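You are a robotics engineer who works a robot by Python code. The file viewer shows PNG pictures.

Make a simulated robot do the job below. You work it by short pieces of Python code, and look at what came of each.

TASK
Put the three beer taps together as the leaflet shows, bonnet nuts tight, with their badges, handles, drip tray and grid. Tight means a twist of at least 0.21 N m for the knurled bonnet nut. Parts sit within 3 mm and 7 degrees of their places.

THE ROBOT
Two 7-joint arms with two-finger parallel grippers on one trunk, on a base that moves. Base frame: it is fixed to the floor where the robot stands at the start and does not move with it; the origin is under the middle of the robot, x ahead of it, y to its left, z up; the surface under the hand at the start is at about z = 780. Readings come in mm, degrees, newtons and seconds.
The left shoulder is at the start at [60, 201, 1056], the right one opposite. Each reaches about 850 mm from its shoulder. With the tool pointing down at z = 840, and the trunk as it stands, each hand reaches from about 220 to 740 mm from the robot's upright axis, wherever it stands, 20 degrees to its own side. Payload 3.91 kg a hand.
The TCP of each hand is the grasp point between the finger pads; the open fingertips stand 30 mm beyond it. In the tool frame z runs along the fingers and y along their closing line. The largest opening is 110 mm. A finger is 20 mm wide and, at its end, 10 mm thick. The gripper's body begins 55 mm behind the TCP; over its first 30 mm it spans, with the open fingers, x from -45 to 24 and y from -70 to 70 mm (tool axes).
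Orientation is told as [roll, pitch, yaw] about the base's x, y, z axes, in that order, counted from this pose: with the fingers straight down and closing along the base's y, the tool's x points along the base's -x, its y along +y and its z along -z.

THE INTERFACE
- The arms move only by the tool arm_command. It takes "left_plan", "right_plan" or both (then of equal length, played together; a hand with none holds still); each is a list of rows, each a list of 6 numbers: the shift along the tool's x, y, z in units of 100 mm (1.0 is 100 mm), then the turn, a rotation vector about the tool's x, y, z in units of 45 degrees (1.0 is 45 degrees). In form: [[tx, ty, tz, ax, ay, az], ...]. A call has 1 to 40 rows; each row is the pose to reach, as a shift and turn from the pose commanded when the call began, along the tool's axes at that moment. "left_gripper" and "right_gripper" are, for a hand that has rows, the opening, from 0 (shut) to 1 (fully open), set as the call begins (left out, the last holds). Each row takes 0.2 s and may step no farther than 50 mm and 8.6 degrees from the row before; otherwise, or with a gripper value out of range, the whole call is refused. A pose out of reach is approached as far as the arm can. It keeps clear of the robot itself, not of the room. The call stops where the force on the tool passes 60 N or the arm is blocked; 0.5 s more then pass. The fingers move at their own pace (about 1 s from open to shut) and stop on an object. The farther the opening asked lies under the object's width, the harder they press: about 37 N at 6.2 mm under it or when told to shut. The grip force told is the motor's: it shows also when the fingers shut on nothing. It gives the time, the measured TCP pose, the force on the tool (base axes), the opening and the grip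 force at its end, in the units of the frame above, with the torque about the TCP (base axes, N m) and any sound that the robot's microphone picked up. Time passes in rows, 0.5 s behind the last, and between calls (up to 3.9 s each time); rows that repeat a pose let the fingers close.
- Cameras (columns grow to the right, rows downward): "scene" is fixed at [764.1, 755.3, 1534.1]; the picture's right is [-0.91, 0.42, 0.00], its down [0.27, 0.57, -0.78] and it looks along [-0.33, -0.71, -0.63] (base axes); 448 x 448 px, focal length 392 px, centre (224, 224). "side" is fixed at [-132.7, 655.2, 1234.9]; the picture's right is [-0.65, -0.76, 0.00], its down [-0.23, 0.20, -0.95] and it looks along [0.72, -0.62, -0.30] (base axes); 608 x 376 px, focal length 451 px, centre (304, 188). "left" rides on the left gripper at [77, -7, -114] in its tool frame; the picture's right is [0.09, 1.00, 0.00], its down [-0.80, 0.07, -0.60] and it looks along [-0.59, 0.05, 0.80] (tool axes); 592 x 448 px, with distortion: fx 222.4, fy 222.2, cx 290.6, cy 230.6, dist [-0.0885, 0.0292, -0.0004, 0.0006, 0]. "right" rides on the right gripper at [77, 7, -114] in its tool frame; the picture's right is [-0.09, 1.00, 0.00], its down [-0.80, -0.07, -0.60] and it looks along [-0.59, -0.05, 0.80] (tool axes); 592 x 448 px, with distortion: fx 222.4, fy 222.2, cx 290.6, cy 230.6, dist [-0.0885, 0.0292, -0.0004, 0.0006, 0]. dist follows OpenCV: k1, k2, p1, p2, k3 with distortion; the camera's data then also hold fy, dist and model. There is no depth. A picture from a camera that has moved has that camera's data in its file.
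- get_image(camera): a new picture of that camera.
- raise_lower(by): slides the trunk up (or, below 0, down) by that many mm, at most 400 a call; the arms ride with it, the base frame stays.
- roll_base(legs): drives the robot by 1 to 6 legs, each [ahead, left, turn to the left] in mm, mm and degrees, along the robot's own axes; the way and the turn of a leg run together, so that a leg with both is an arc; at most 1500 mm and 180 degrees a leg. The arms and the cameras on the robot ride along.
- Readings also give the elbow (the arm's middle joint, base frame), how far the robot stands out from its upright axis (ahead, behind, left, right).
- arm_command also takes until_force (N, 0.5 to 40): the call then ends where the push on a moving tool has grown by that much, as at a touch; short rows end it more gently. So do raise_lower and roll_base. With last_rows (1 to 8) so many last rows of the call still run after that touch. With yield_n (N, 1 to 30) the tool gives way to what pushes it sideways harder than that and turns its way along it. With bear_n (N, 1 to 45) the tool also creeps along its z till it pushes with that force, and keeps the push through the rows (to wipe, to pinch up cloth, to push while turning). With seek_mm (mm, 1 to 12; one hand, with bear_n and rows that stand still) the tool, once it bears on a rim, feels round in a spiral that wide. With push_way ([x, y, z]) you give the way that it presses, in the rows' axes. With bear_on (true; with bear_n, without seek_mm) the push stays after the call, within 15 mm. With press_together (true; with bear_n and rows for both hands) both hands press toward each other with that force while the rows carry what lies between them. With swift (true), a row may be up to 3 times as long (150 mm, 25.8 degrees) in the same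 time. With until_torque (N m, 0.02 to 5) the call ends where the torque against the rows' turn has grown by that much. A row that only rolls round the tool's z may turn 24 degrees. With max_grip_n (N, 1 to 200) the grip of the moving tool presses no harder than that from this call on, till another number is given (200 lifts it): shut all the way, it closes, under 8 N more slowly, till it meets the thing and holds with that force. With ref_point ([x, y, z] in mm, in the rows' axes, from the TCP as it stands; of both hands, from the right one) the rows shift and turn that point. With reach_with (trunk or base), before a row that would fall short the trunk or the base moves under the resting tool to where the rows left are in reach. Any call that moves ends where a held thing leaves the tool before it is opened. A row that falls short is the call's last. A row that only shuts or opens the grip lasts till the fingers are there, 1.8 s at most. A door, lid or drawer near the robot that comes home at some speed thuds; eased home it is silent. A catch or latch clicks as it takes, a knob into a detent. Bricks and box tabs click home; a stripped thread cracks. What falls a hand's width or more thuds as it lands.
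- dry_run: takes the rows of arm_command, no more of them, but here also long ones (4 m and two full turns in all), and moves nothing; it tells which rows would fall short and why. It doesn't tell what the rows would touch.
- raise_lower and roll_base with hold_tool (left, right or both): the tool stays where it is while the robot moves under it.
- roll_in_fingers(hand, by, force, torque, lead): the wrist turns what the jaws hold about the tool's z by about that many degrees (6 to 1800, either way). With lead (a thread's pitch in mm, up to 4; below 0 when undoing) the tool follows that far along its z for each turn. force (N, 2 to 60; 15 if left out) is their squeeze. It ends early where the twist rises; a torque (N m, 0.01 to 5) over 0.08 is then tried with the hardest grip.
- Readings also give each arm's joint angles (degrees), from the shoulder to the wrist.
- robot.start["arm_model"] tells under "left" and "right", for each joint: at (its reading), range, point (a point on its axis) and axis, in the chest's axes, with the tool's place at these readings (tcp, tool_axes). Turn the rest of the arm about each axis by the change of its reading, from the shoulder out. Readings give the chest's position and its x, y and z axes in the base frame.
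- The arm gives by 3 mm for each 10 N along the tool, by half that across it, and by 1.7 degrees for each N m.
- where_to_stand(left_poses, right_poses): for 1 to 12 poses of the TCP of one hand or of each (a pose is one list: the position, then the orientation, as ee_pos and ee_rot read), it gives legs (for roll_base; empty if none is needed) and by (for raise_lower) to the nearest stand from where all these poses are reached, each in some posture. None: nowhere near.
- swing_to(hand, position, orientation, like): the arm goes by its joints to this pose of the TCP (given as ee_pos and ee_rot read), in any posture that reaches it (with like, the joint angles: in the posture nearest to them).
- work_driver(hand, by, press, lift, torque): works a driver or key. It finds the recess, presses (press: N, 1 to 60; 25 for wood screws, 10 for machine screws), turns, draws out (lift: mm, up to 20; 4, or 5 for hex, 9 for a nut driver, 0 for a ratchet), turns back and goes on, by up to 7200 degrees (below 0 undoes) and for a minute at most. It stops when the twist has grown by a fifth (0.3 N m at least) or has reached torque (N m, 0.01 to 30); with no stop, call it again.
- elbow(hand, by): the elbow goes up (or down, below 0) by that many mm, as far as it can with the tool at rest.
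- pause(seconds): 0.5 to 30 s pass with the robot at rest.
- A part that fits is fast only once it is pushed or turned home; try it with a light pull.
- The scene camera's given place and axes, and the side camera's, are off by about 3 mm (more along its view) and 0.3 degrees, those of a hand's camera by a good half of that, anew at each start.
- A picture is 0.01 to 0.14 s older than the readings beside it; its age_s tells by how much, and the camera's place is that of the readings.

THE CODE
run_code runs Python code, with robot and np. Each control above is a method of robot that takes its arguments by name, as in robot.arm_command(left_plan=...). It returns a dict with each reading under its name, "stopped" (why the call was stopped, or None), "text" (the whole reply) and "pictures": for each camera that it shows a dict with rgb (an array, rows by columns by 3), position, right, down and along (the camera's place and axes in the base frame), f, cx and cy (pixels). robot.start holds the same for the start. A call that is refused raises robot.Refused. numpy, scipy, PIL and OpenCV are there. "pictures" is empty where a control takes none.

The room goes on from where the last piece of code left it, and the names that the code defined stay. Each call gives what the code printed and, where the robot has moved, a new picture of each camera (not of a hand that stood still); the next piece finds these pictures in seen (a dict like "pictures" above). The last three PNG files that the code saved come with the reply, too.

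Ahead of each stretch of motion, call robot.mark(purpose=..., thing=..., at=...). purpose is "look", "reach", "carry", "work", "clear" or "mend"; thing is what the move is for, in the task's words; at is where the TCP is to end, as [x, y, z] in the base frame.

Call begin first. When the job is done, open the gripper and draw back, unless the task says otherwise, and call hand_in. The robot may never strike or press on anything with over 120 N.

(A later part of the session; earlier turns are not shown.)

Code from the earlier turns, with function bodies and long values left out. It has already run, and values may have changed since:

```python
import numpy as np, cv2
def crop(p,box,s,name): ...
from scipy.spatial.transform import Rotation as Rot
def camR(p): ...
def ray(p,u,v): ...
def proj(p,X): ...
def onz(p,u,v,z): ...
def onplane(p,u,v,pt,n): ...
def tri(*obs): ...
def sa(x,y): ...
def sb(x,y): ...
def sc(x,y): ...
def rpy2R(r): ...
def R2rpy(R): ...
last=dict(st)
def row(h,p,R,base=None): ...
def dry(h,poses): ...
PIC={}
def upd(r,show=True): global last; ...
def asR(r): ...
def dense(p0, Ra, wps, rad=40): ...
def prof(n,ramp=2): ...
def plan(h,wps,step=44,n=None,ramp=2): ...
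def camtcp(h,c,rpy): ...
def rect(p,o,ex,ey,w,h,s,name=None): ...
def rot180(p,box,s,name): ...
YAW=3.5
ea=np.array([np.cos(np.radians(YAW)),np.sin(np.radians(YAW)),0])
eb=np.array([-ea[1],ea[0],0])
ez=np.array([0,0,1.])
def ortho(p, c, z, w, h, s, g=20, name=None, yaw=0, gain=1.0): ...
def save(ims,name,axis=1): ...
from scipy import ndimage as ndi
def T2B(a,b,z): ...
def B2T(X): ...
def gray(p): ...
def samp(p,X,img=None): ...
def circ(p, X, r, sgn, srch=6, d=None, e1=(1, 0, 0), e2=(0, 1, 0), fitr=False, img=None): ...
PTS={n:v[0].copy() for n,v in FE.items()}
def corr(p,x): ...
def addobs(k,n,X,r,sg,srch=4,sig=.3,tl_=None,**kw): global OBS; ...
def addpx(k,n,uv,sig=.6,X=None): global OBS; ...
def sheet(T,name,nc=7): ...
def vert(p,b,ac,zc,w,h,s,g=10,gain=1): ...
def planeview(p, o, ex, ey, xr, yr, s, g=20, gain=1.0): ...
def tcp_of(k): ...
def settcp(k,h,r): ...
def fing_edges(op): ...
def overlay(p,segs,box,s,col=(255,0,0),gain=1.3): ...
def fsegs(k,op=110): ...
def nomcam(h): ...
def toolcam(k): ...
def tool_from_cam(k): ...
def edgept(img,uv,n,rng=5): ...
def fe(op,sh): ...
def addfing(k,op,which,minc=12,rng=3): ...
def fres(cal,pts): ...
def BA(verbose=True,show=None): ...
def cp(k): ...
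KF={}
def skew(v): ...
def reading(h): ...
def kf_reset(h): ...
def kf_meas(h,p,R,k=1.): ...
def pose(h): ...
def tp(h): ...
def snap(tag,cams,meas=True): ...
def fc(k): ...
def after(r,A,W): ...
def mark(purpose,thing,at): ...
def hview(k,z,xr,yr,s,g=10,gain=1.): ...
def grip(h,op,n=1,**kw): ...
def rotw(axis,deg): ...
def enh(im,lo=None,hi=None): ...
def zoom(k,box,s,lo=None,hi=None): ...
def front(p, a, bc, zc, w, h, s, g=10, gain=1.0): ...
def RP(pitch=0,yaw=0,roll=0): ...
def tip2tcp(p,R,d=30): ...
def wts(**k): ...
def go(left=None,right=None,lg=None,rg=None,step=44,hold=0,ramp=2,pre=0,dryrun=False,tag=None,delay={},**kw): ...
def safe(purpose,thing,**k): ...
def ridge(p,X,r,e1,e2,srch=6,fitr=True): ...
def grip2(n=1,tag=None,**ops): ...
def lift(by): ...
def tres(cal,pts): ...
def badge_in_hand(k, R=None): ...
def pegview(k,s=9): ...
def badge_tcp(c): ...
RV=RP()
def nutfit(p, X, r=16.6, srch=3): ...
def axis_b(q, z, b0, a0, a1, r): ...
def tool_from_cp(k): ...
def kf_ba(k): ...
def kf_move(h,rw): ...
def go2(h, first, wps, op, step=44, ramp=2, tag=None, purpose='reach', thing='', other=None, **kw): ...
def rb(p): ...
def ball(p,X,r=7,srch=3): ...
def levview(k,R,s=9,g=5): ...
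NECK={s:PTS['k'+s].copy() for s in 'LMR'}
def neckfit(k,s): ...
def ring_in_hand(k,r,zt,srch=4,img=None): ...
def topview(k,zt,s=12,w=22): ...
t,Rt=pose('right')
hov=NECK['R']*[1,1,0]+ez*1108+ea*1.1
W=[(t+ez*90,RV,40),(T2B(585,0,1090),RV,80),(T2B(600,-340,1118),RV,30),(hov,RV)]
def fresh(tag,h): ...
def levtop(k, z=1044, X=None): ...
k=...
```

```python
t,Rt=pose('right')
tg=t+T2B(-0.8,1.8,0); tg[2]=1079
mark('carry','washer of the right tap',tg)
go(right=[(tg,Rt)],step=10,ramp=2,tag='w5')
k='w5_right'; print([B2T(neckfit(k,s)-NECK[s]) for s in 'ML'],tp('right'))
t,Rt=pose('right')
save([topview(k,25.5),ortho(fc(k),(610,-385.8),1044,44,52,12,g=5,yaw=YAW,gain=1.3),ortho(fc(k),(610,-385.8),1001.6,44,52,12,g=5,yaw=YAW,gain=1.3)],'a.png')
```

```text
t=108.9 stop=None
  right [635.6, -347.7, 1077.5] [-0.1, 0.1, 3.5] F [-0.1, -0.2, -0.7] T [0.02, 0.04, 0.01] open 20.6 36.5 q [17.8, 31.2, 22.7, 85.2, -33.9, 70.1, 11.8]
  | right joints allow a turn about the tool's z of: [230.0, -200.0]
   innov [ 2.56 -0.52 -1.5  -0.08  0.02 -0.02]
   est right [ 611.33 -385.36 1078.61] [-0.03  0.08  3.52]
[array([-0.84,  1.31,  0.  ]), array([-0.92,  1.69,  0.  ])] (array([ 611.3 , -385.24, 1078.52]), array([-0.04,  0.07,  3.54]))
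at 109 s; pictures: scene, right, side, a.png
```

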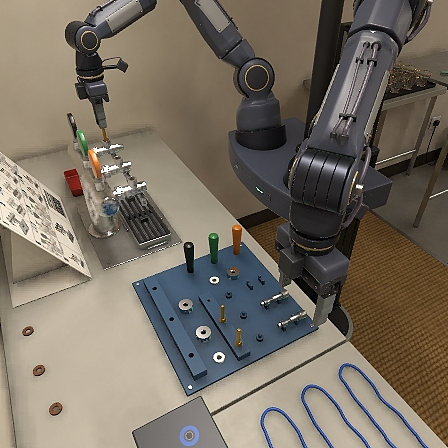

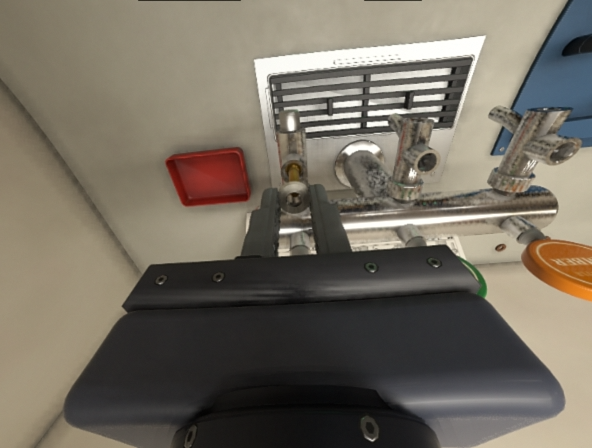

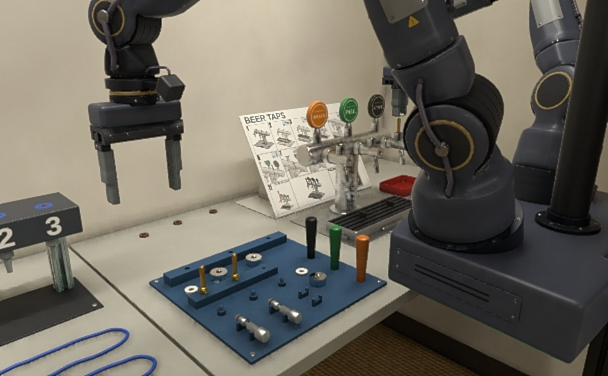

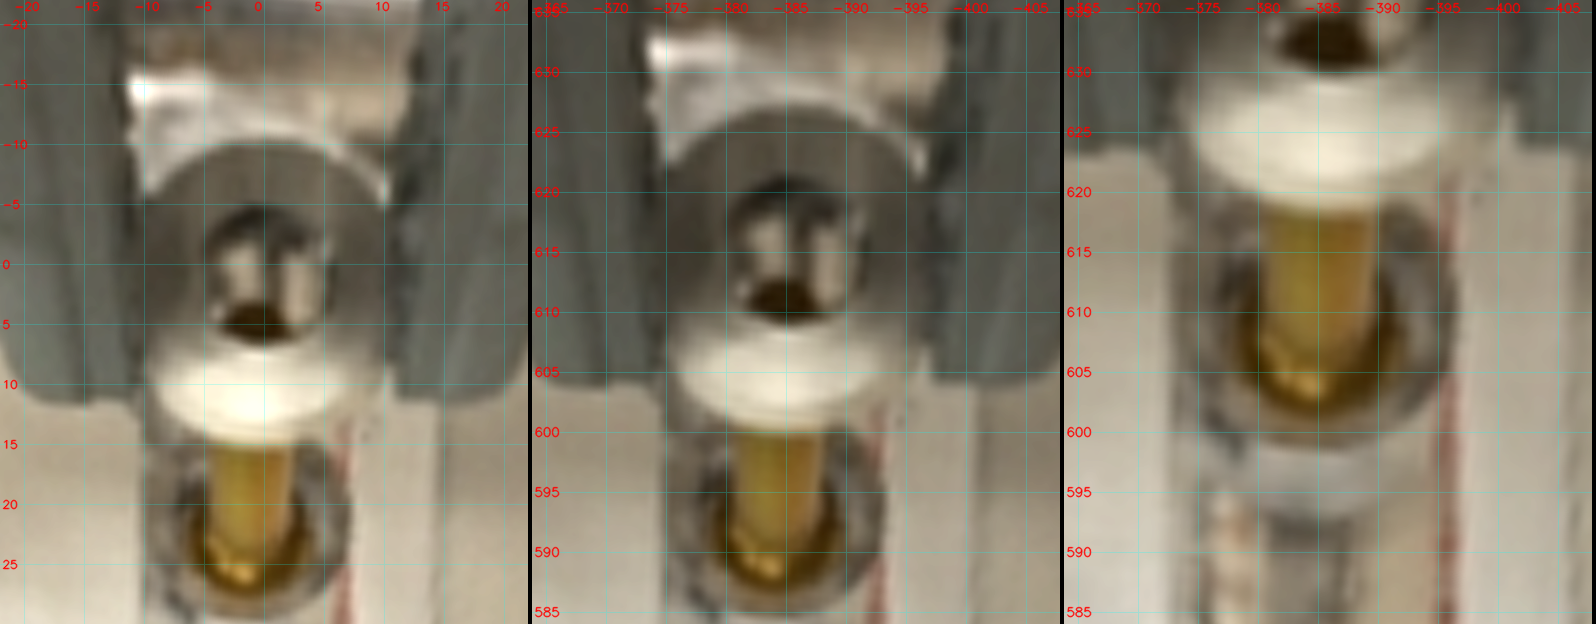

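```python
t,Rt=pose('right'); tg=t+T2B(-0.5,0.6,0)
mark('carry','washer of the right tap',tg*[1,1,0]+ez*1032.3)
go(right=[(tg-ez*2,Rt,1),(tg*[1,1,0]+ez*1029,Rt)],step=5,ramp=3,until_force=4,tag='w6')
save([topview('w6_right',25.5)],'a.png')
```

```text
t=112.0 stop=stopped in row 13 (right hand): the force on the tool changed by as much as was asked; the commanded pose now lies on the row's line, as far along as the tool got
  right [633.3, -346.8, 1032.3] [-0.1, 0.1, 3.5] F [0.3, -0.9, 0.7] T [-0.05, 0.01, 0.01] open 20.6 37.5 q [18.4, 34.5, 20.7, 88.6, -36.0, 63.4, 13.5]
  | right joints allow a turn about the tool's z of: [230.0, -200.0] | stopped in row 13 (right hand): the force on the tool changed by as much as was asked; the commanded pose now lies on the row's line, as far along as the tool got
   est right [ 610.95 -384.82 1032.3 ] [-0.1  0.1  3.5]
at 112 s; pictures: scene, right, side, a.png
```

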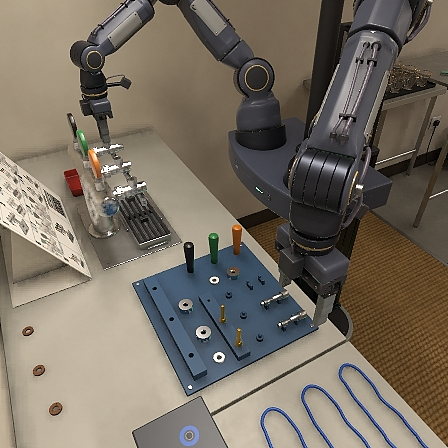

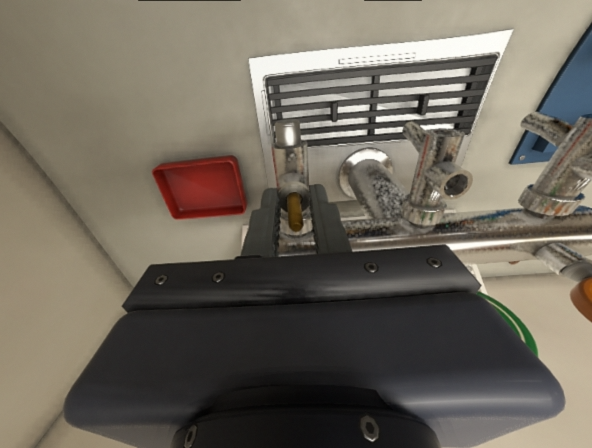

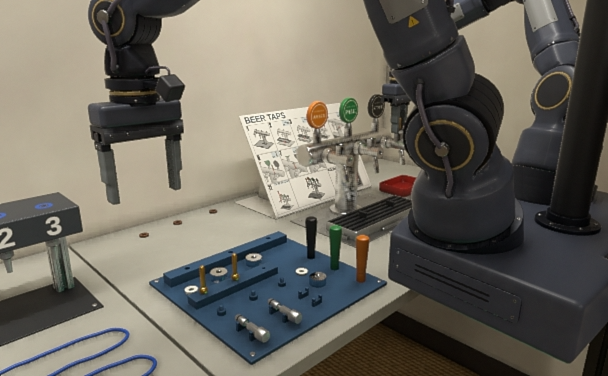

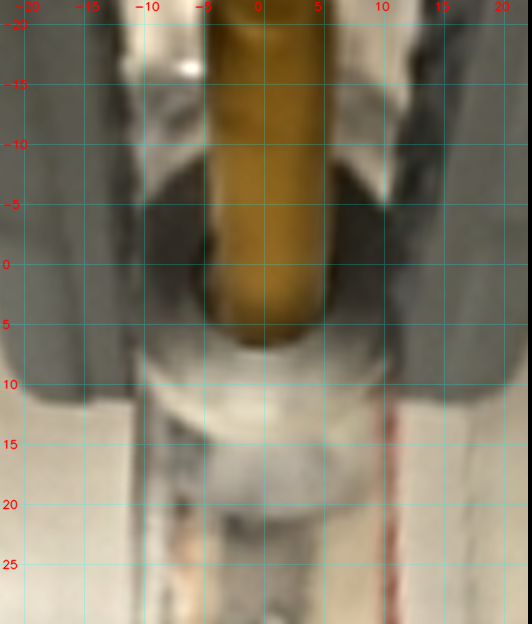

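```python
# the filter now tracks the commanded pose; the arm's own scatter counts as measurement noise
SP=1.3
def kf_move(h,rw):
    p0,Ra,Pm=KF[h]; d=Ra@np.array(rw[:3])*100; F=np.eye(6); F[:3,3:]=-skew(d)
    q=min(1,(np.linalg.norm(d)+np.linalg.norm(rw[3:])*45*5)/300)
    KF[h]=[p0+d,Ra@Rot.from_rotvec(np.array(rw[3:])*45,degrees=True).as_matrix(),F@Pm@F.T+np.diag([(.2*q+.03)**2]*3+[np.radians(.03*q+.005)**2]*3)]
def anchor(h,p,R=None,sp=.5,sr=.1):
    KF[h]=[np.array(p,float),KF[h][1] if R is None else R,np.diag([sp**2]*3+[np.radians(sr)**2]*3)]
anchor('right',NECK['R']*[1,1,0]+ez*1032.3+ea*1.1,RV)
t,Rt=pose('right'); n=PTS['n2']; gN=np.array([n[0],n[1],821.5])
go2('right',[(t,Rt)]*2,[(t-ea*38+ez*40,Rt,25),(T2B(572,-70,1068),RV,90),(T2B(600,128,950),RV,40),(gN+ez*42,RV)],52,ramp=3,tag='n1',thing='bonnet nut of the right tap')
def locate(k,ws=(),ns=(),show=True):
    for w_ in ws: addobs(k,w_,PTS[w_],12.3,1,srch=5)
    for n_ in ns: c,uv,q,rr=nutfit(cp(k),PTS[n_],srch=5); addpx(k,n_,uv,.4)
    BA(False,show=(k,)); t,R=tool_from_cp(k); print('true',B2T(t),R2rpy(R),'cmd est',*tp(k.split('_')[-1])); return t,R
locate('n1_right',('w3','w1'),('n1','n2')); print(B2T(PTS['n2']))
```

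```text
21 rows every row is in reach
t=117.2 stop=None
  right [593.4, 171.7, 861.2] [0.0, 0.1, 3.5] F [-0.5, -0.2, -0.5] T [0.04, 0.01, 0.03] open 52.1 0.0 q [-36.9, 92.4, 19.5, 41.0, -38.8, 66.3, 57.3]
  | right joints allow a turn about the tool's z of: [120.0, -230.0]
   innov [-0.38  1.9  -2.3  -0.01  0.1  -0.  ]
   est right [602.91 133.42 862.81] [-0.04  0.02  3.5 ]
n1_right w3(-0.1,-0.0) w1(0.0,0.0) n1(-0.1,-0.0) n2(0.0,-0.2) [-0.32 -0.46 -0.24 -0.07  0.04  0.02]
true [602.47 135.59 862.33] [-0.07 -0.    3.48] cmd est [603.02 133.77 862.83] [-0.03  0.    3.5 ]
[603.16 133.26 804.54]
at 117 s; pictures: scene, right, side
```

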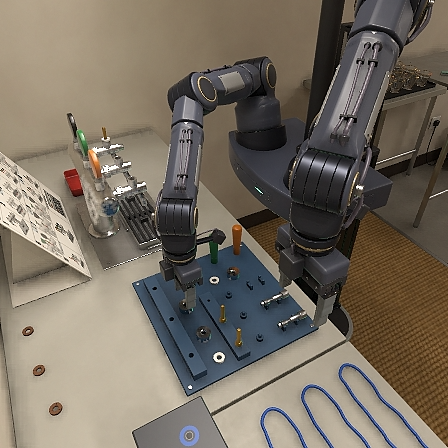

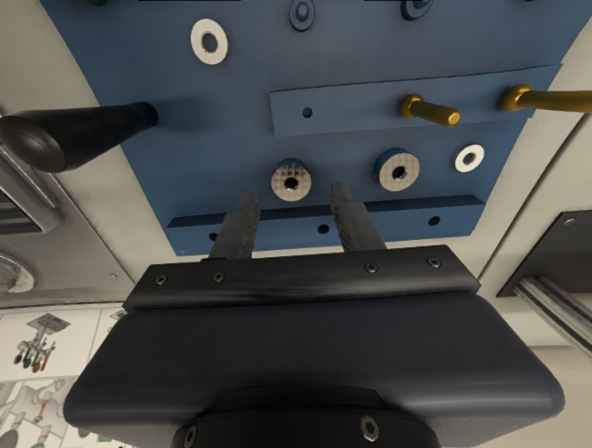

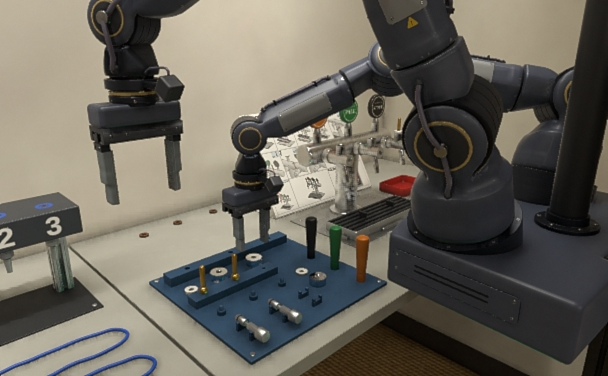

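```python
print(B2T(last['right_elbow']))
n=PTS['n2']; gN=np.array([n[0],n[1],821.8])
safe('reach','bonnet nut of the right tap',right=[(gN,RV)],step=12,ramp=3,tag='n2')
def nut_in_hand(k,zt):
    q=toolcam(k); img=q['rgb'].astype(float); return ring_in_hand(k,16.6,zt,img=img[...,0]-img[...,2]*.9)
t,R=locate('n2_right',('w1',),('n1','n2')); print(R.T@(PTS['n2']-t))
```

```text
[ 445.12 -106.57 1193.  ]
6 rows: every row is in reach
t=118.8 stop=None
  right [593.3, 170.5, 822.8] [0.0, 0.1, 3.4] F [-0.7, -0.6, 0.2] T [-0.05, -0.02, 0.01] open 52.1 0.0 q [-36.3, 96.6, 18.4, 38.9, -39.0, 63.7, 56.7]
  | right joints allow a turn about the tool's z of: [120.0, -230.0]
   innov [-0.6   0.66  1.   -0.01  0.1  -0.1 ]
   est right [603.07 133.39 822.02] [0.02 0.02 3.49]
n2_right w1(-0.1,0.1) n1(-0.0,-0.0) n2(0.1,-0.1) [-0.14  0.25  0.66  0.04  0.08 -0.04]
true [601.89 133.16 824.13] [-0.05 -0.08  3.42] cmd est [602.77 133.45 822.4 ] [0.04 0.02 3.51]
[-1.15  0.13 19.54]
at 119 s; pictures: scene, right, side
```

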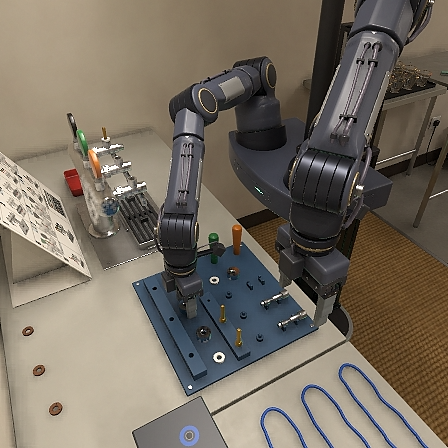

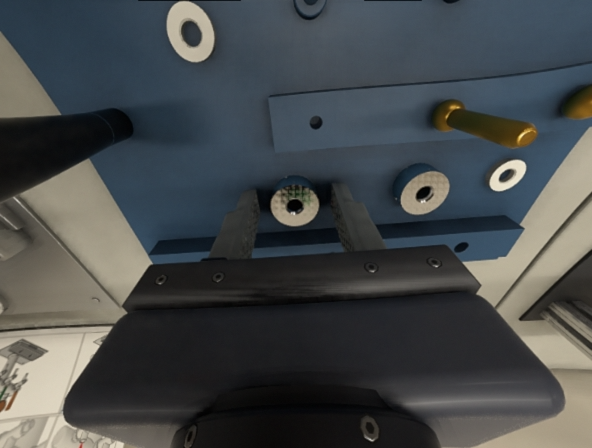

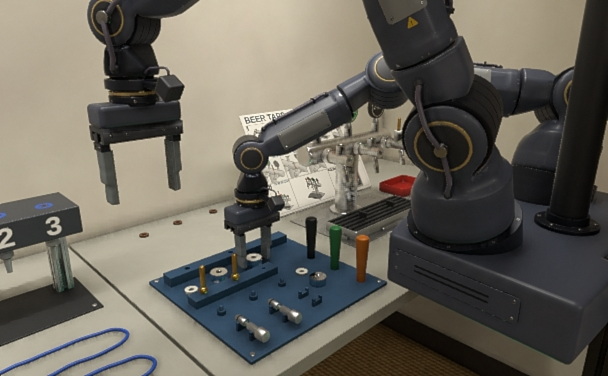

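```python
t,Rt=pose('right')
go(right=[(t-ez*1.3+ea*.7,Rt)],rg=0,hold=3,ramp=0,tag='n3')
t,R=locate('n3_right',('w1',),('n1',)); zt=(R.T@(PTS['n2']-t))[2]; print(R.T@(PTS['n2']-t),nut_in_hand('n3_right',zt))
save(topview('n3_right',zt,s=10,w=26),'a.png')
```

```text
t=119.7 stop=None
  right [594.8, 171.1, 821.0] [-0.2, 0.3, 3.2] F [-0.4, 1.1, -0.1] T [0.04, -0.02, 0.02] open 32.0 37.2 q [-36.4, 97.4, 18.5, 37.6, -38.9, 64.3, 56.2]
  | right joints allow a turn about the tool's z of: [120.0, -230.0]
   innov [ 0.6   1.05 -0.1  -0.25  0.27 -0.31]
   est right [603.61 133.53 821.03] [0.02 0.05 3.48]
n3_right w1(-0.0,0.0) n1(-0.3,-0.2) [-0.81 -0.2   0.44 -0.01  0.11  0.02]
true [603.33 134.53 821.89] [-0.28  0.2   3.43] cmd est [603.57 133.71 821.17] [0.02 0.07 3.48]
[ 0.18 -1.08 17.28] (array([-0.18, -0.15, 17.28]), np.float64(16.495649515519567), np.float64(7.1556141526316495))
at 120 s; pictures: scene, right, side, a.png
```

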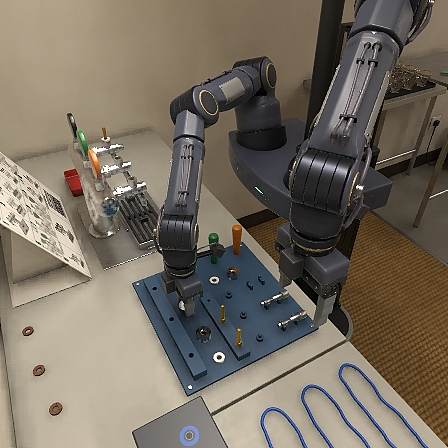

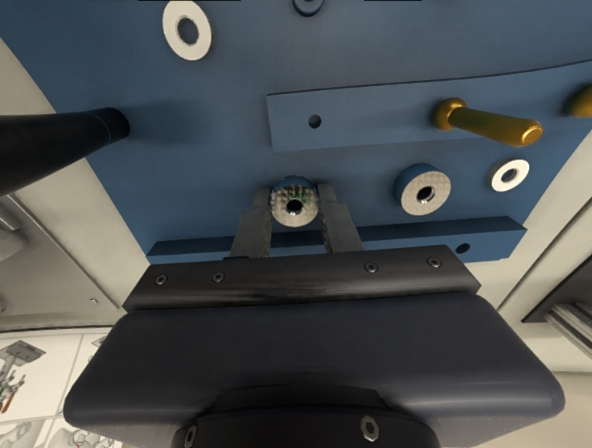

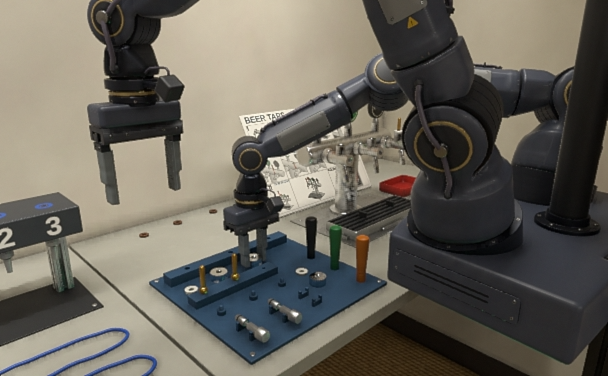

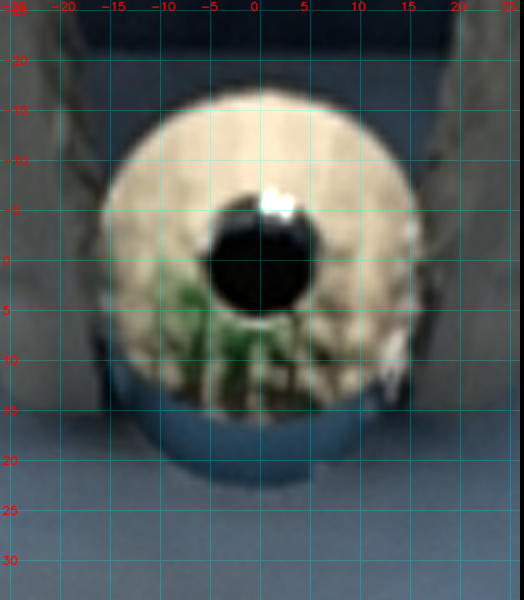

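```python
def over(s,z): return NECK[s]*[1,1,0]+ez*z
t,Rt=pose('right')
W=[(t+ez*90-ea*8,RV,40),(T2B(580,0,1100),RV,80),(over('R',1156),RV,25),(over('R',1120),RV)]
safe('carry','bonnet nut of the right tap',right=W,step=42,ramp=4,tag='n4')
k='n4_right'; print(nut_in_hand(k,17.3)); print([B2T(neckfit(k,s)-NECK[s]) for s in 'ML'],levtop(k,X=NECK['R']))
save([topview(k,17.3,10,26),ortho(fc(k),(610,-385.8),1044,44,52,11,g=5,yaw=YAW,gain=1.3),ortho(fc(k),(610,-385.8),1006.6,44,52,11,g=5,yaw=YAW,gain=1.1)],'a.png')
```

```text
22 rows: every row is in reach
t=121.7 stop=stopped in row 8 (right hand): the held thing left the tool; the commanded pose is now the measured one
  right [585.4, 115.7, 988.7] [-0.1, -0.1, 3.4] F [-0.2, -0.3, 0.6] T [0.0, 0.01, 0.01] open 0.2 24.7 q [-33.2, 70.6, 21.7, 61.0, -37.6, 69.9, 59.6]
  | right joints allow a turn about the tool's z of: [150.0, -240.0] | stopped in row 8 (right hand): the held thing left the tool; the commanded pose is now the measured one
   est right [591.37  79.75 988.7 ] [-0.1 -0.1  3.4]
(array([-0.93,  2.5 , 17.3 ]), np.float64(16.465570578573445), np.float64(1.3666977047427507))
[array([7.45, 9.15, 0.  ]), array([3.03, 2.45, 0.  ])] (np.float64(608.8777039508805), np.float64(-381.2708728426332), np.float64(-6.20000000000141))
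at 122 s; pictures: scene, right, side, a.png
```

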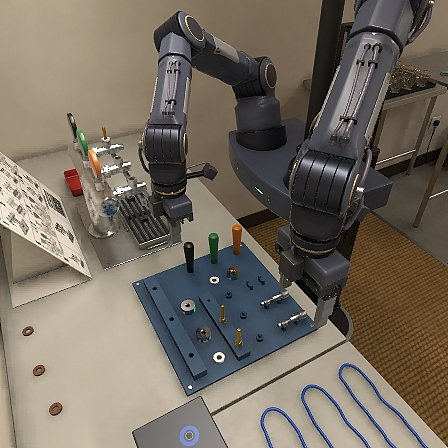

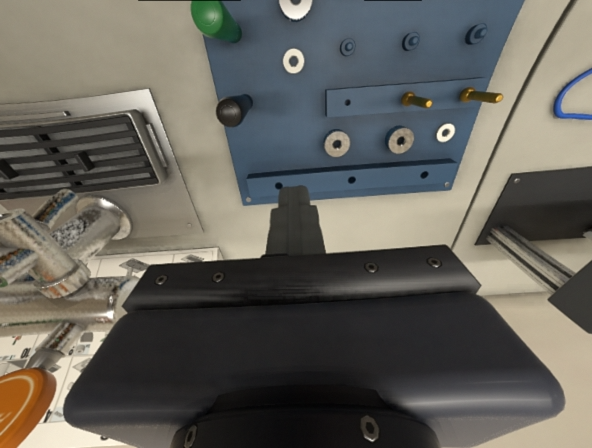

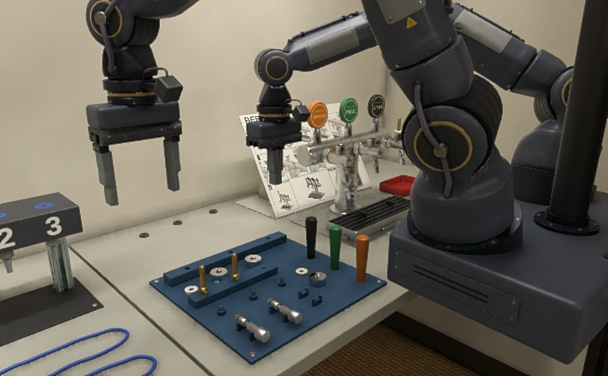

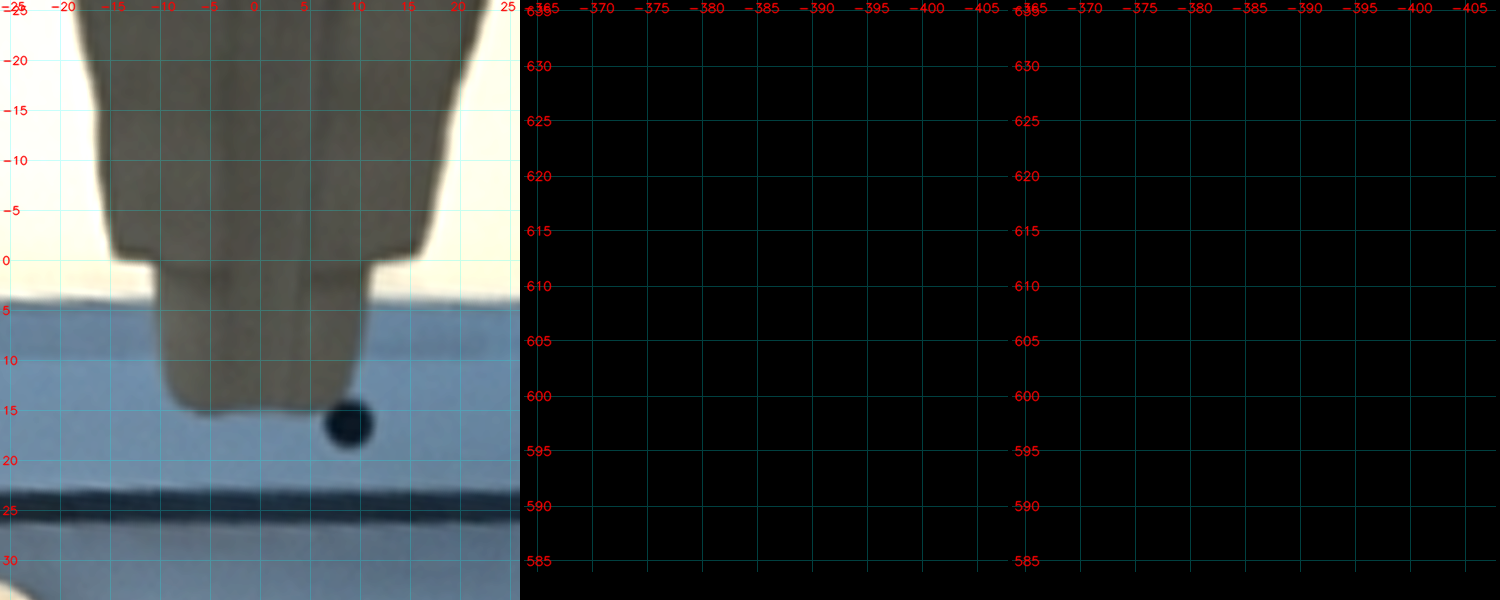

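```python
k='n4_right'
t,R=locate(k,('w1','w3'),('n1',))
c,uv,q,rr=nutfit(cp(k),PTS['n2'],srch=14); print(B2T(c),q,rr)
snap('n4',['scene','side','left'],meas=False)
save([ortho(cp(k),(603,175),804.5,150,70,7,g=10,yaw=YAW)],'a.png')
save([zoom('n4_scene',(170,290,220,345),9),zoom('n4_side',(205,240,270,290),9)],'b.png')
save([zoom('n4_left',(125,160,210,200),9),zoom('p1_left',(125,160,210,200),9)],'c.png',0)
```

```text
n4_right w1(-0.0,0.0) w3(-0.2,0.0) n1(0.1,-0.1) [-0.32 -0.03 -0.02 -0.01  0.05  0.05]
true [591.58  79.76 989.69] [-0.09 -0.14  3.42] cmd est [591.52  79.97 989.2 ] [-0.06 -0.13  3.4 ]
[599.28 138.03 804.61] 11.3753504845165 16.616007766391487
at 122 s; pictures: a.png, b.png, c.png
```

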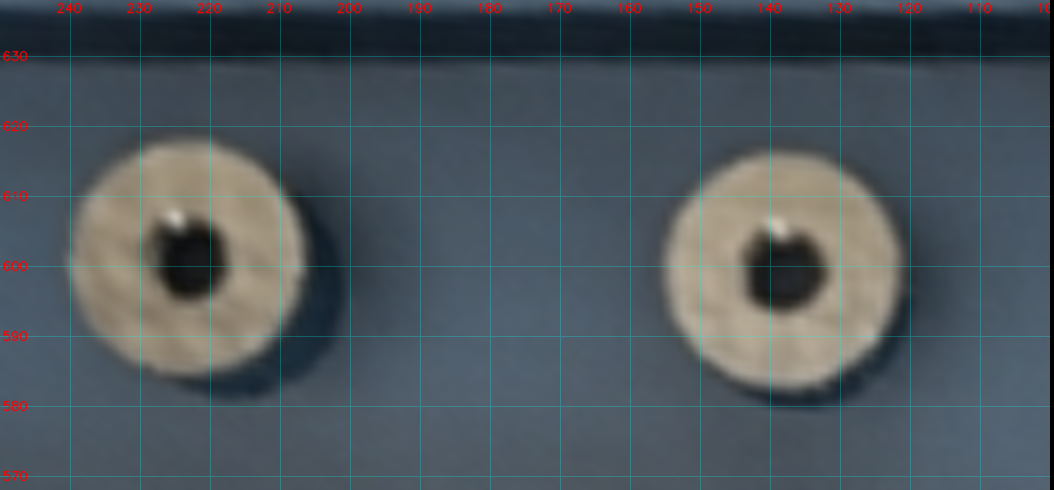

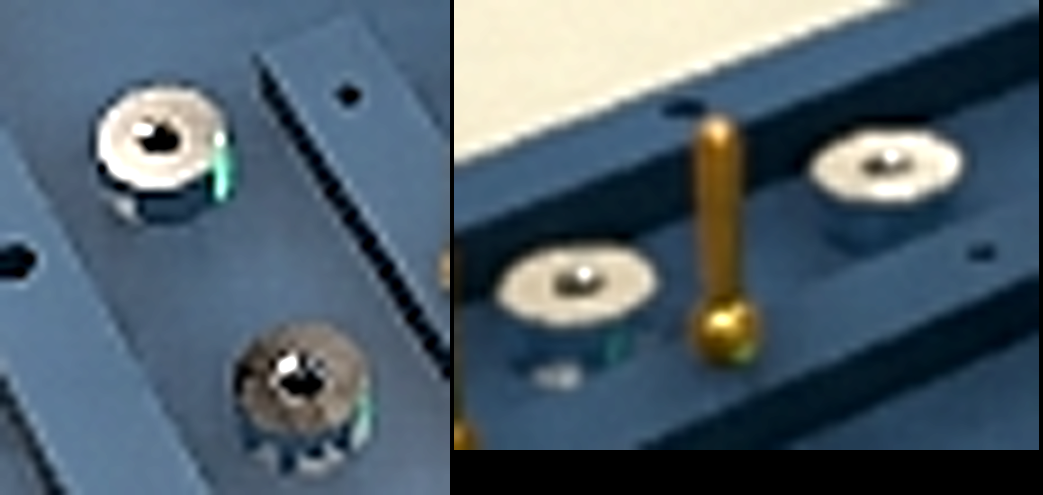

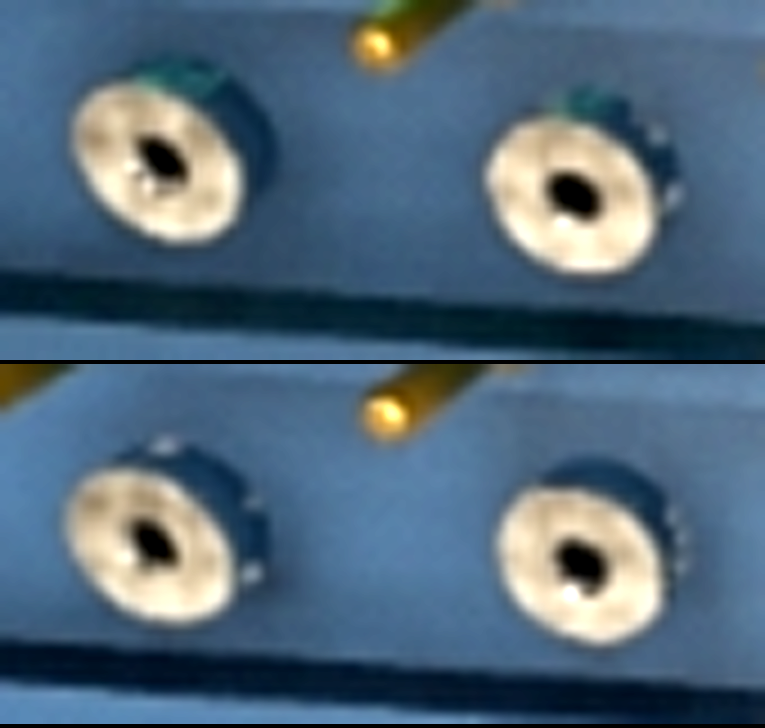

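```python
PTS['n2b']=c.copy(); addpx(k,'n2b',uv,.4)
p=cp('n4_left'); c2,uv2,q,rr=nutfit(p,c,srch=4); addpx('n4_left','n2b',uv2,.4); print(B2T(c2))
for w_ in('w3',): addobs('n4_left',w_,PTS[w_],12.3,1)
for n_ in('n1','n3'): c3,uv3,q,rr=nutfit(cp('n4_left'),PTS[n_]); addpx('n4_left',n_,uv3,.4)
anchor('right',t,None,.6,.12)
gN=np.array([c[0],c[1],820.0])
safe('mend','bonnet nut of the right tap',right=[(gN+ez*60,RV,30),(gN,RV)],rg=52,step=30,ramp=4,tag='n5')
t,R=locate('n5_right',('w1',),('n1','n2b')); print(R.T@(PTS['n2b']-t),B2T(PTS['n2b']))
```

```text
[598.94 136.4  804.61]
11 rows: every row is in reach
t=124.4 stop=None
  right [590.6, 174.1, 819.2] [0.0, 0.0, 3.4] F [0.1, 0.3, -0.4] T [0.02, -0.01, -0.03] open 52.4 0.0 q [-36.5, 97.8, 19.4, 38.0, -40.1, 63.6, 57.3]
  | right joints allow a turn about the tool's z of: [120.0, -230.0]
   innov [ 0.86 -0.26 -0.8   0.   -0.   -0.1 ]
   est right [599.49 137.95 819.85] [-0.01 -0.01  3.47]
n5_right w1(-0.0,0.0) n1(-0.1,-0.0) n2b(-0.1,-0.0) [-0.56  0.    0.2   0.    0.07 -0.01]
true [599.12 137.91 820.45] [-0.05  0.    3.42] cmd est [599.41 138.08 819.97] [ 0.   -0.    3.47]
[-0.03  0.32 15.03] [599.15 138.22 805.41]
at 124 s; pictures: scene, right, side
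```

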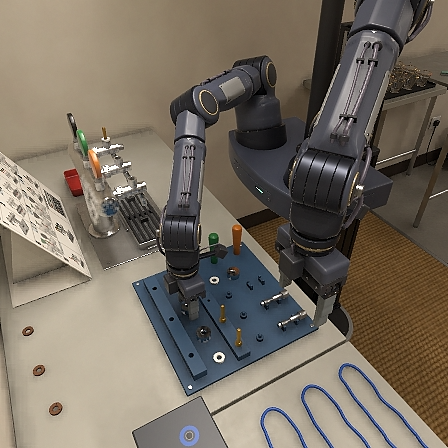

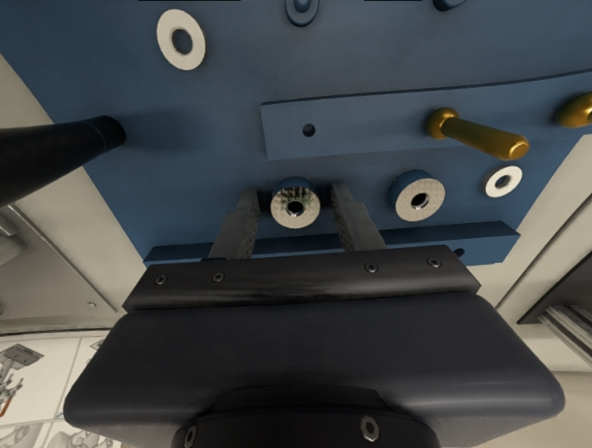

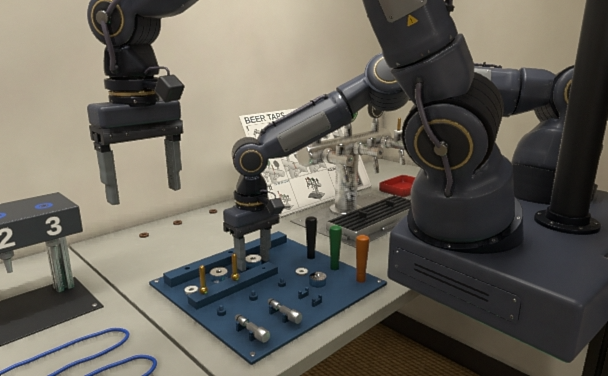

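```python
grip2(right=0,tag='n6')
t,Rt=pose('right'); mark('mend','bonnet nut of the right tap',t+ez*30)
go(right=[(t+ez*30-ea*3,Rt)],step=9,ramp=2,tag='n7')
for k in('n6_right','n7_right'): print(nut_in_hand(k,15.5))
save([topview(k,15.5,10,26) for k in('n6_right','n7_right')],'a.png')
```

```text
t=125.4 stop=None
  right [590.2, 174.6, 819.5] [0.4, -0.1, 3.3] F [-0.8, -0.2, 1.0] T [-0.02, 0.0, -0.03] open 31.6 36.8 q [-36.4, 97.5, 19.4, 38.6, -40.2, 63.0, 57.4]
  | right joints allow a turn about the tool's z of: [120.0, -230.0]
t=126.9 stop=None
  right [585.2, 174.6, 850.4] [0.4, -0.1, 3.3] F [-0.4, -0.5, -0.4] T [-0.02, 0.02, -0.02] open 31.6 37.4 q [-36.9, 93.4, 19.4, 42.4, -39.5, 63.9, 58.6]
  | right joints allow a turn about the tool's z of: [120.0, -230.0]
   innov [-1.72  0.2   0.38  0.34 -0.04 -0.18]
   est right [596.28 138.33 850.09] [ 0.11 -0.04  3.46]
(array([-0.18, -0.21, 15.5 ]), np.float64(16.36223802881793), np.float64(7.178489870884839))
(array([-0.14, -0.19, 15.5 ]), np.float64(16.441987535395583), np.float64(7.313462362944809))
at 127 s; pictures: scene, right, side, a.png
```

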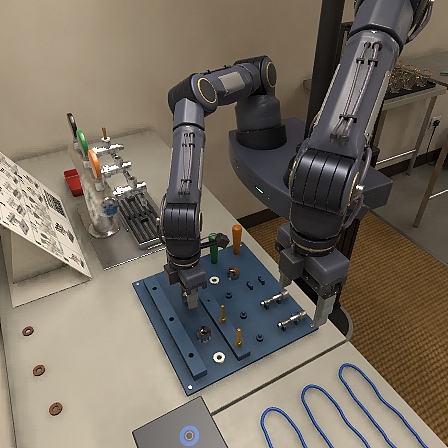

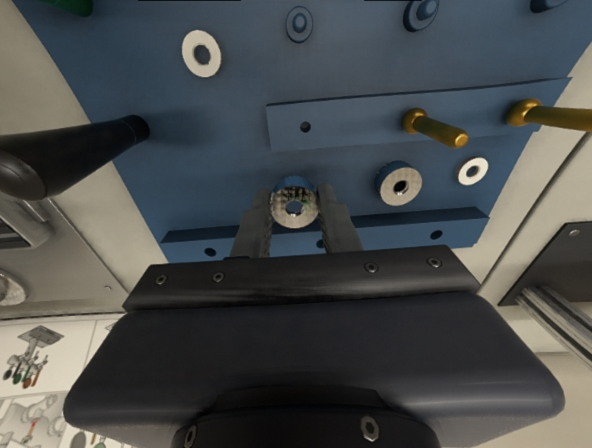

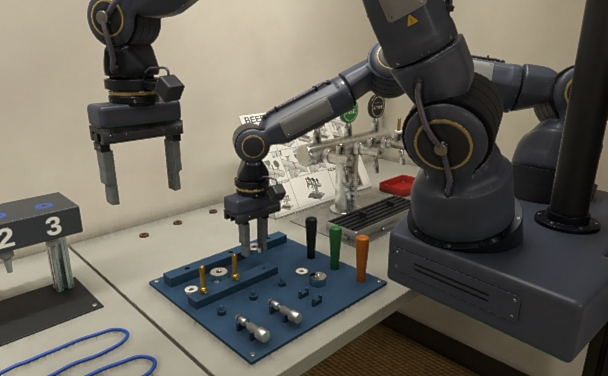

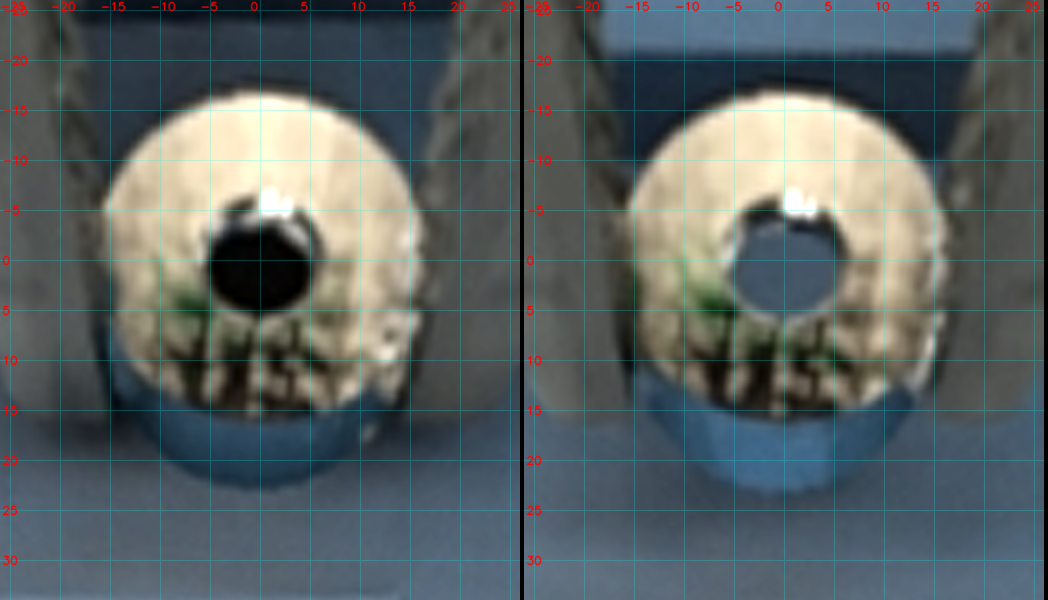

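```python
t,Rt=pose('right')
W=[(t+ez*65-ea*6,RV,35),(T2B(580,0,1100),RV,80),(over('R',1154),RV,25),(over('R',1118),RV)]
r=safe('carry','bonnet nut of the right tap',right=W,step=32,ramp=4,tag='n8')
k='n8_right'
if not r['stopped']:
    print(nut_in_hand(k,15.5)); print([B2T(neckfit(k,s)-NECK[s]) for s in 'ML'],levtop(k,X=NECK['R']))
    save([topview(k,15.5,10,26),ortho(fc(k),(610,-385.8),1044,44,52,11,g=5,yaw=YAW,gain=1.3),ortho(fc(k),(610,-385.8),1006.6,44,52,11,g=5,yaw=YAW,gain=1.1)],'a.png')
```

```text
27 rows: every row is in reach
t=133.3 stop=None
  right [631.6, -350.4, 1117.2] [0.0, 0.2, 3.5] F [-1.2, 0.4, -0.8] T [0.01, 0.05, 0.0] open 31.6 36.9 q [16.0, 28.0, 22.2, 82.3, -31.4, 75.4, 9.9]
  | right joints allow a turn about the tool's z of: [230.0, -200.0]
   innov [-1.38 -2.72 -0.8  -0.01  0.2  -0.  ]
   est right [ 610.2  -386.11 1117.65] [0.03 0.02 3.47]
(array([-3.79, -0.36, 15.5 ]), np.float64(15.825462990103496), np.float64(1.367658890525444))
[array([0.96, 1.69, 0.  ]), array([0.56, 2.18, 0.  ])] (np.float64(610.2777039508808), np.float64(-383.62087284263373), np.float64(7.100000000001614))
at 133 s; pictures: scene, right, side, a.png
```

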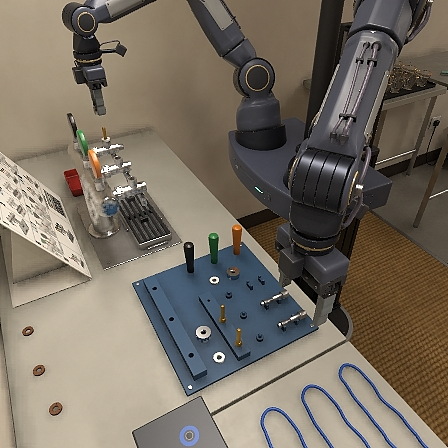

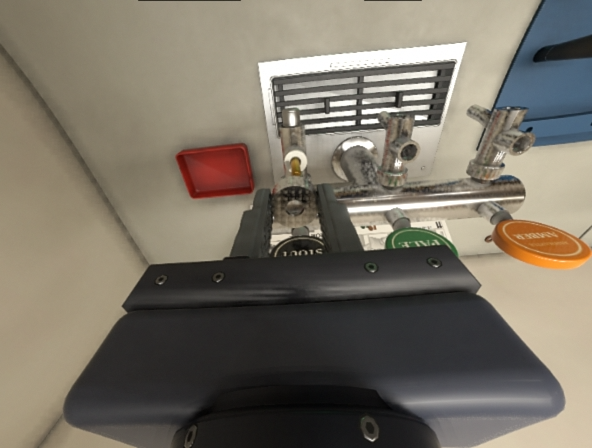

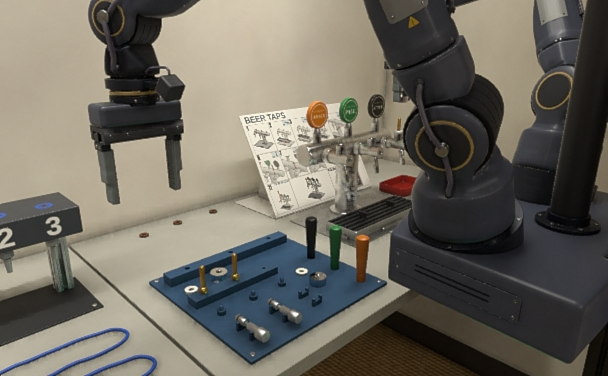

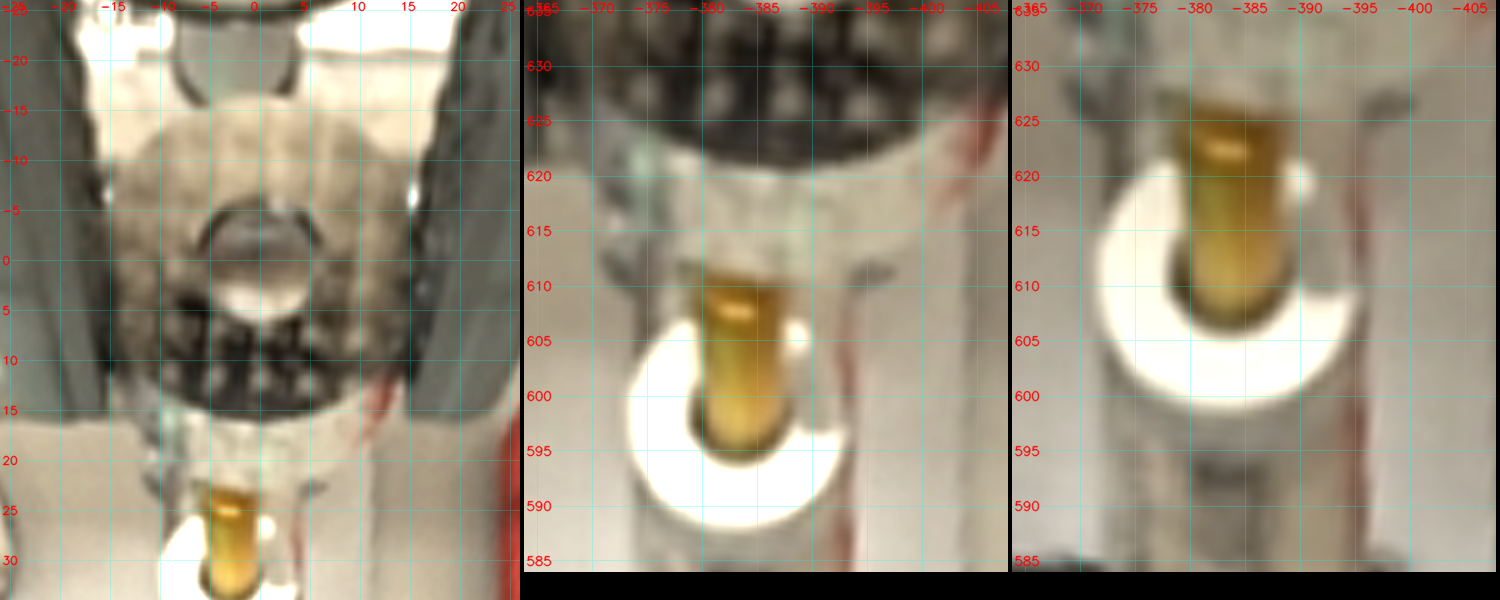

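```python
t,Rt=pose('right'); tg=(t+T2B(0.2,2.4,0))*[1,1,0]
mark('carry','bonnet nut of the right tap',tg+ez*1032)
go(right=[(tg+ez*1075,RV)],step=14,ramp=2)
go(right=[(tg+ez*1045+ea*.5,RV,2),(tg+ez*1022+ea*.7,RV)],step=5,ramp=2,until_force=5,tag='n9')
k='n9_right'; print([B2T(neckfit(k,s)-NECK[s]) for s in 'ML'],tp('right'))
snap('n9',['scene','side'])
save([topview(k,15.5,10,26),zoom('n9_scene',(85,105,125,165),10)],'a.png')
```

```text
t=135.0 stop=None
  right [633.5, -346.7, 1074.3] [-0.1, 0.2, 3.5] F [-0.3, 0.1, 0.0] T [0.03, -0.02, -0.02] open 31.6 36.5 q [16.5, 31.1, 20.6, 85.6, -33.0, 69.1, 11.4]
  | right joints allow a turn about the tool's z of: [230.0, -200.0]
   innov [ 1.08 -0.99 -0.7  -0.11  0.19  0.  ]
   est right [ 610.32 -383.78 1074.9 ] [0.   0.02 3.51]
t=137.8 stop=stopped in row 12 (right hand): the force on the tool changed by as much as was asked; the commanded pose now lies on the row's line, as far along as the tool got
  right [633.1, -347.6, 1029.1] [-0.1, 0.2, 3.5] F [-0.2, -1.3, -0.4] T [0.0, 0.03, 0.01] open 31.6 37.0 q [17.2, 34.2, 18.7, 88.6, -34.8, 62.8, 12.7]
  | right joints allow a turn about the tool's z of: [230.0, -200.0] | stopped in row 12 (right hand): the force on the tool changed by as much as was asked; the commanded pose now lies on the row's line, as far along as the tool got
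   est right [ 610.7 -385.6 1029.1] [-0.1  0.2  3.5]
[array([ 0.1 , -0.08,  0.  ]), array([ 7.27, 55.93,  0.  ])] (array([ 611.07, -385.32, 1030.49]), array([-0.09,  0.15,  3.5 ]))
at 138 s; pictures: scene, right, side, a.png
```

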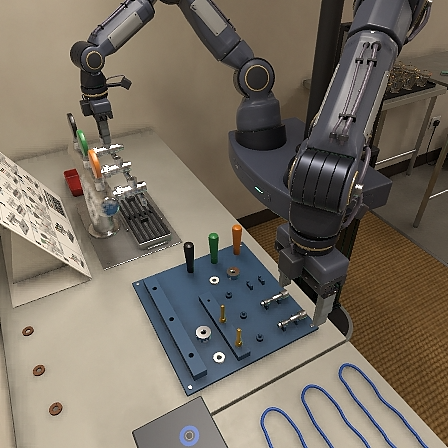

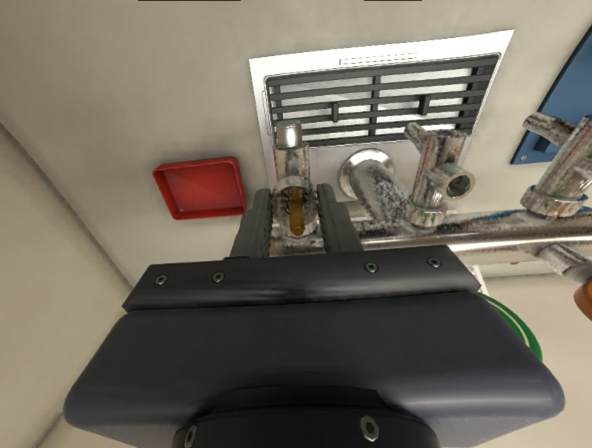

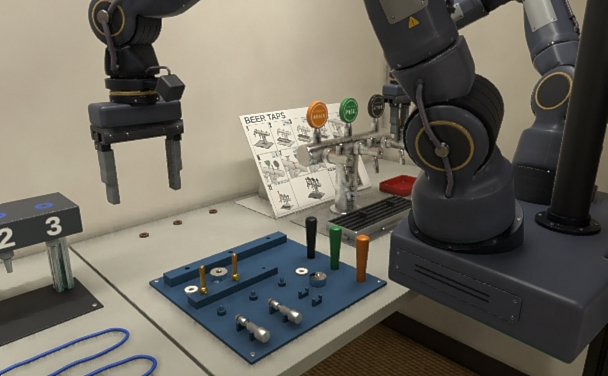

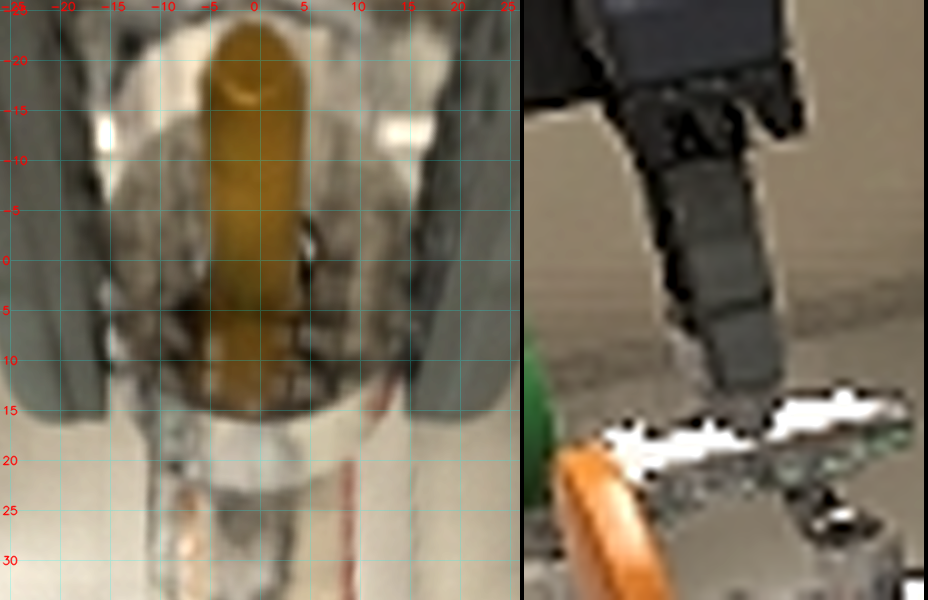

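```python
mark('work','bonnet nut of the right tap',over('R',1025))
r=upd(robot.roll_in_fingers(hand='right',by=1440,force=15,torque=0.3,lead=1.5),show=['right']); print(r['text'][-400:])
kf_reset('right'); snap('n10',['right','scene','side'])
save([zoom('n10_right',(230,130,360,260),5),zoom('n10_scene',(85,105,125,165),10)],'a.png')
```

```text
t=207.5 stop=the twist at the wrist rose to the torque asked for
  right [633.2, -348.2, 1028.2] [-0.2, 0.1, -171.5] F [0.0, 0.0, -0.2] T [-0.01, -0.04, 0.0] open 48.5 0.1 q [-32.5, 47.9, -60.6, 88.8, 25.1, 58.8, 143.9]
  | fingers rolled: 1070.0 | strokes: 8 | stopped: the twist at the wrist rose to the torque asked for
25.1, 58.8, 143.9]
right_elbow: [396.0, -227.6, 1393.9]
trunk travel left (down, up): [-581.0, 9.0]
robot x, y, heading: [122.6, -72.6, 0.3]
stands out: [612.0, 287.0, 560.0, 334.0]
chest position: [124.2, -74.1, 1136.2]
chest axes: [[1.0, 0.0038, -0.0019], [-0.0038, 1.0, -0.0007], [0.0019, 0.0007, 1.0]]
fingers rolled: 1070.0
strokes: 8
stopped: the twist at the wrist rose to the torque asked for
at 208 s; pictures: scene, right, side, a.png
```

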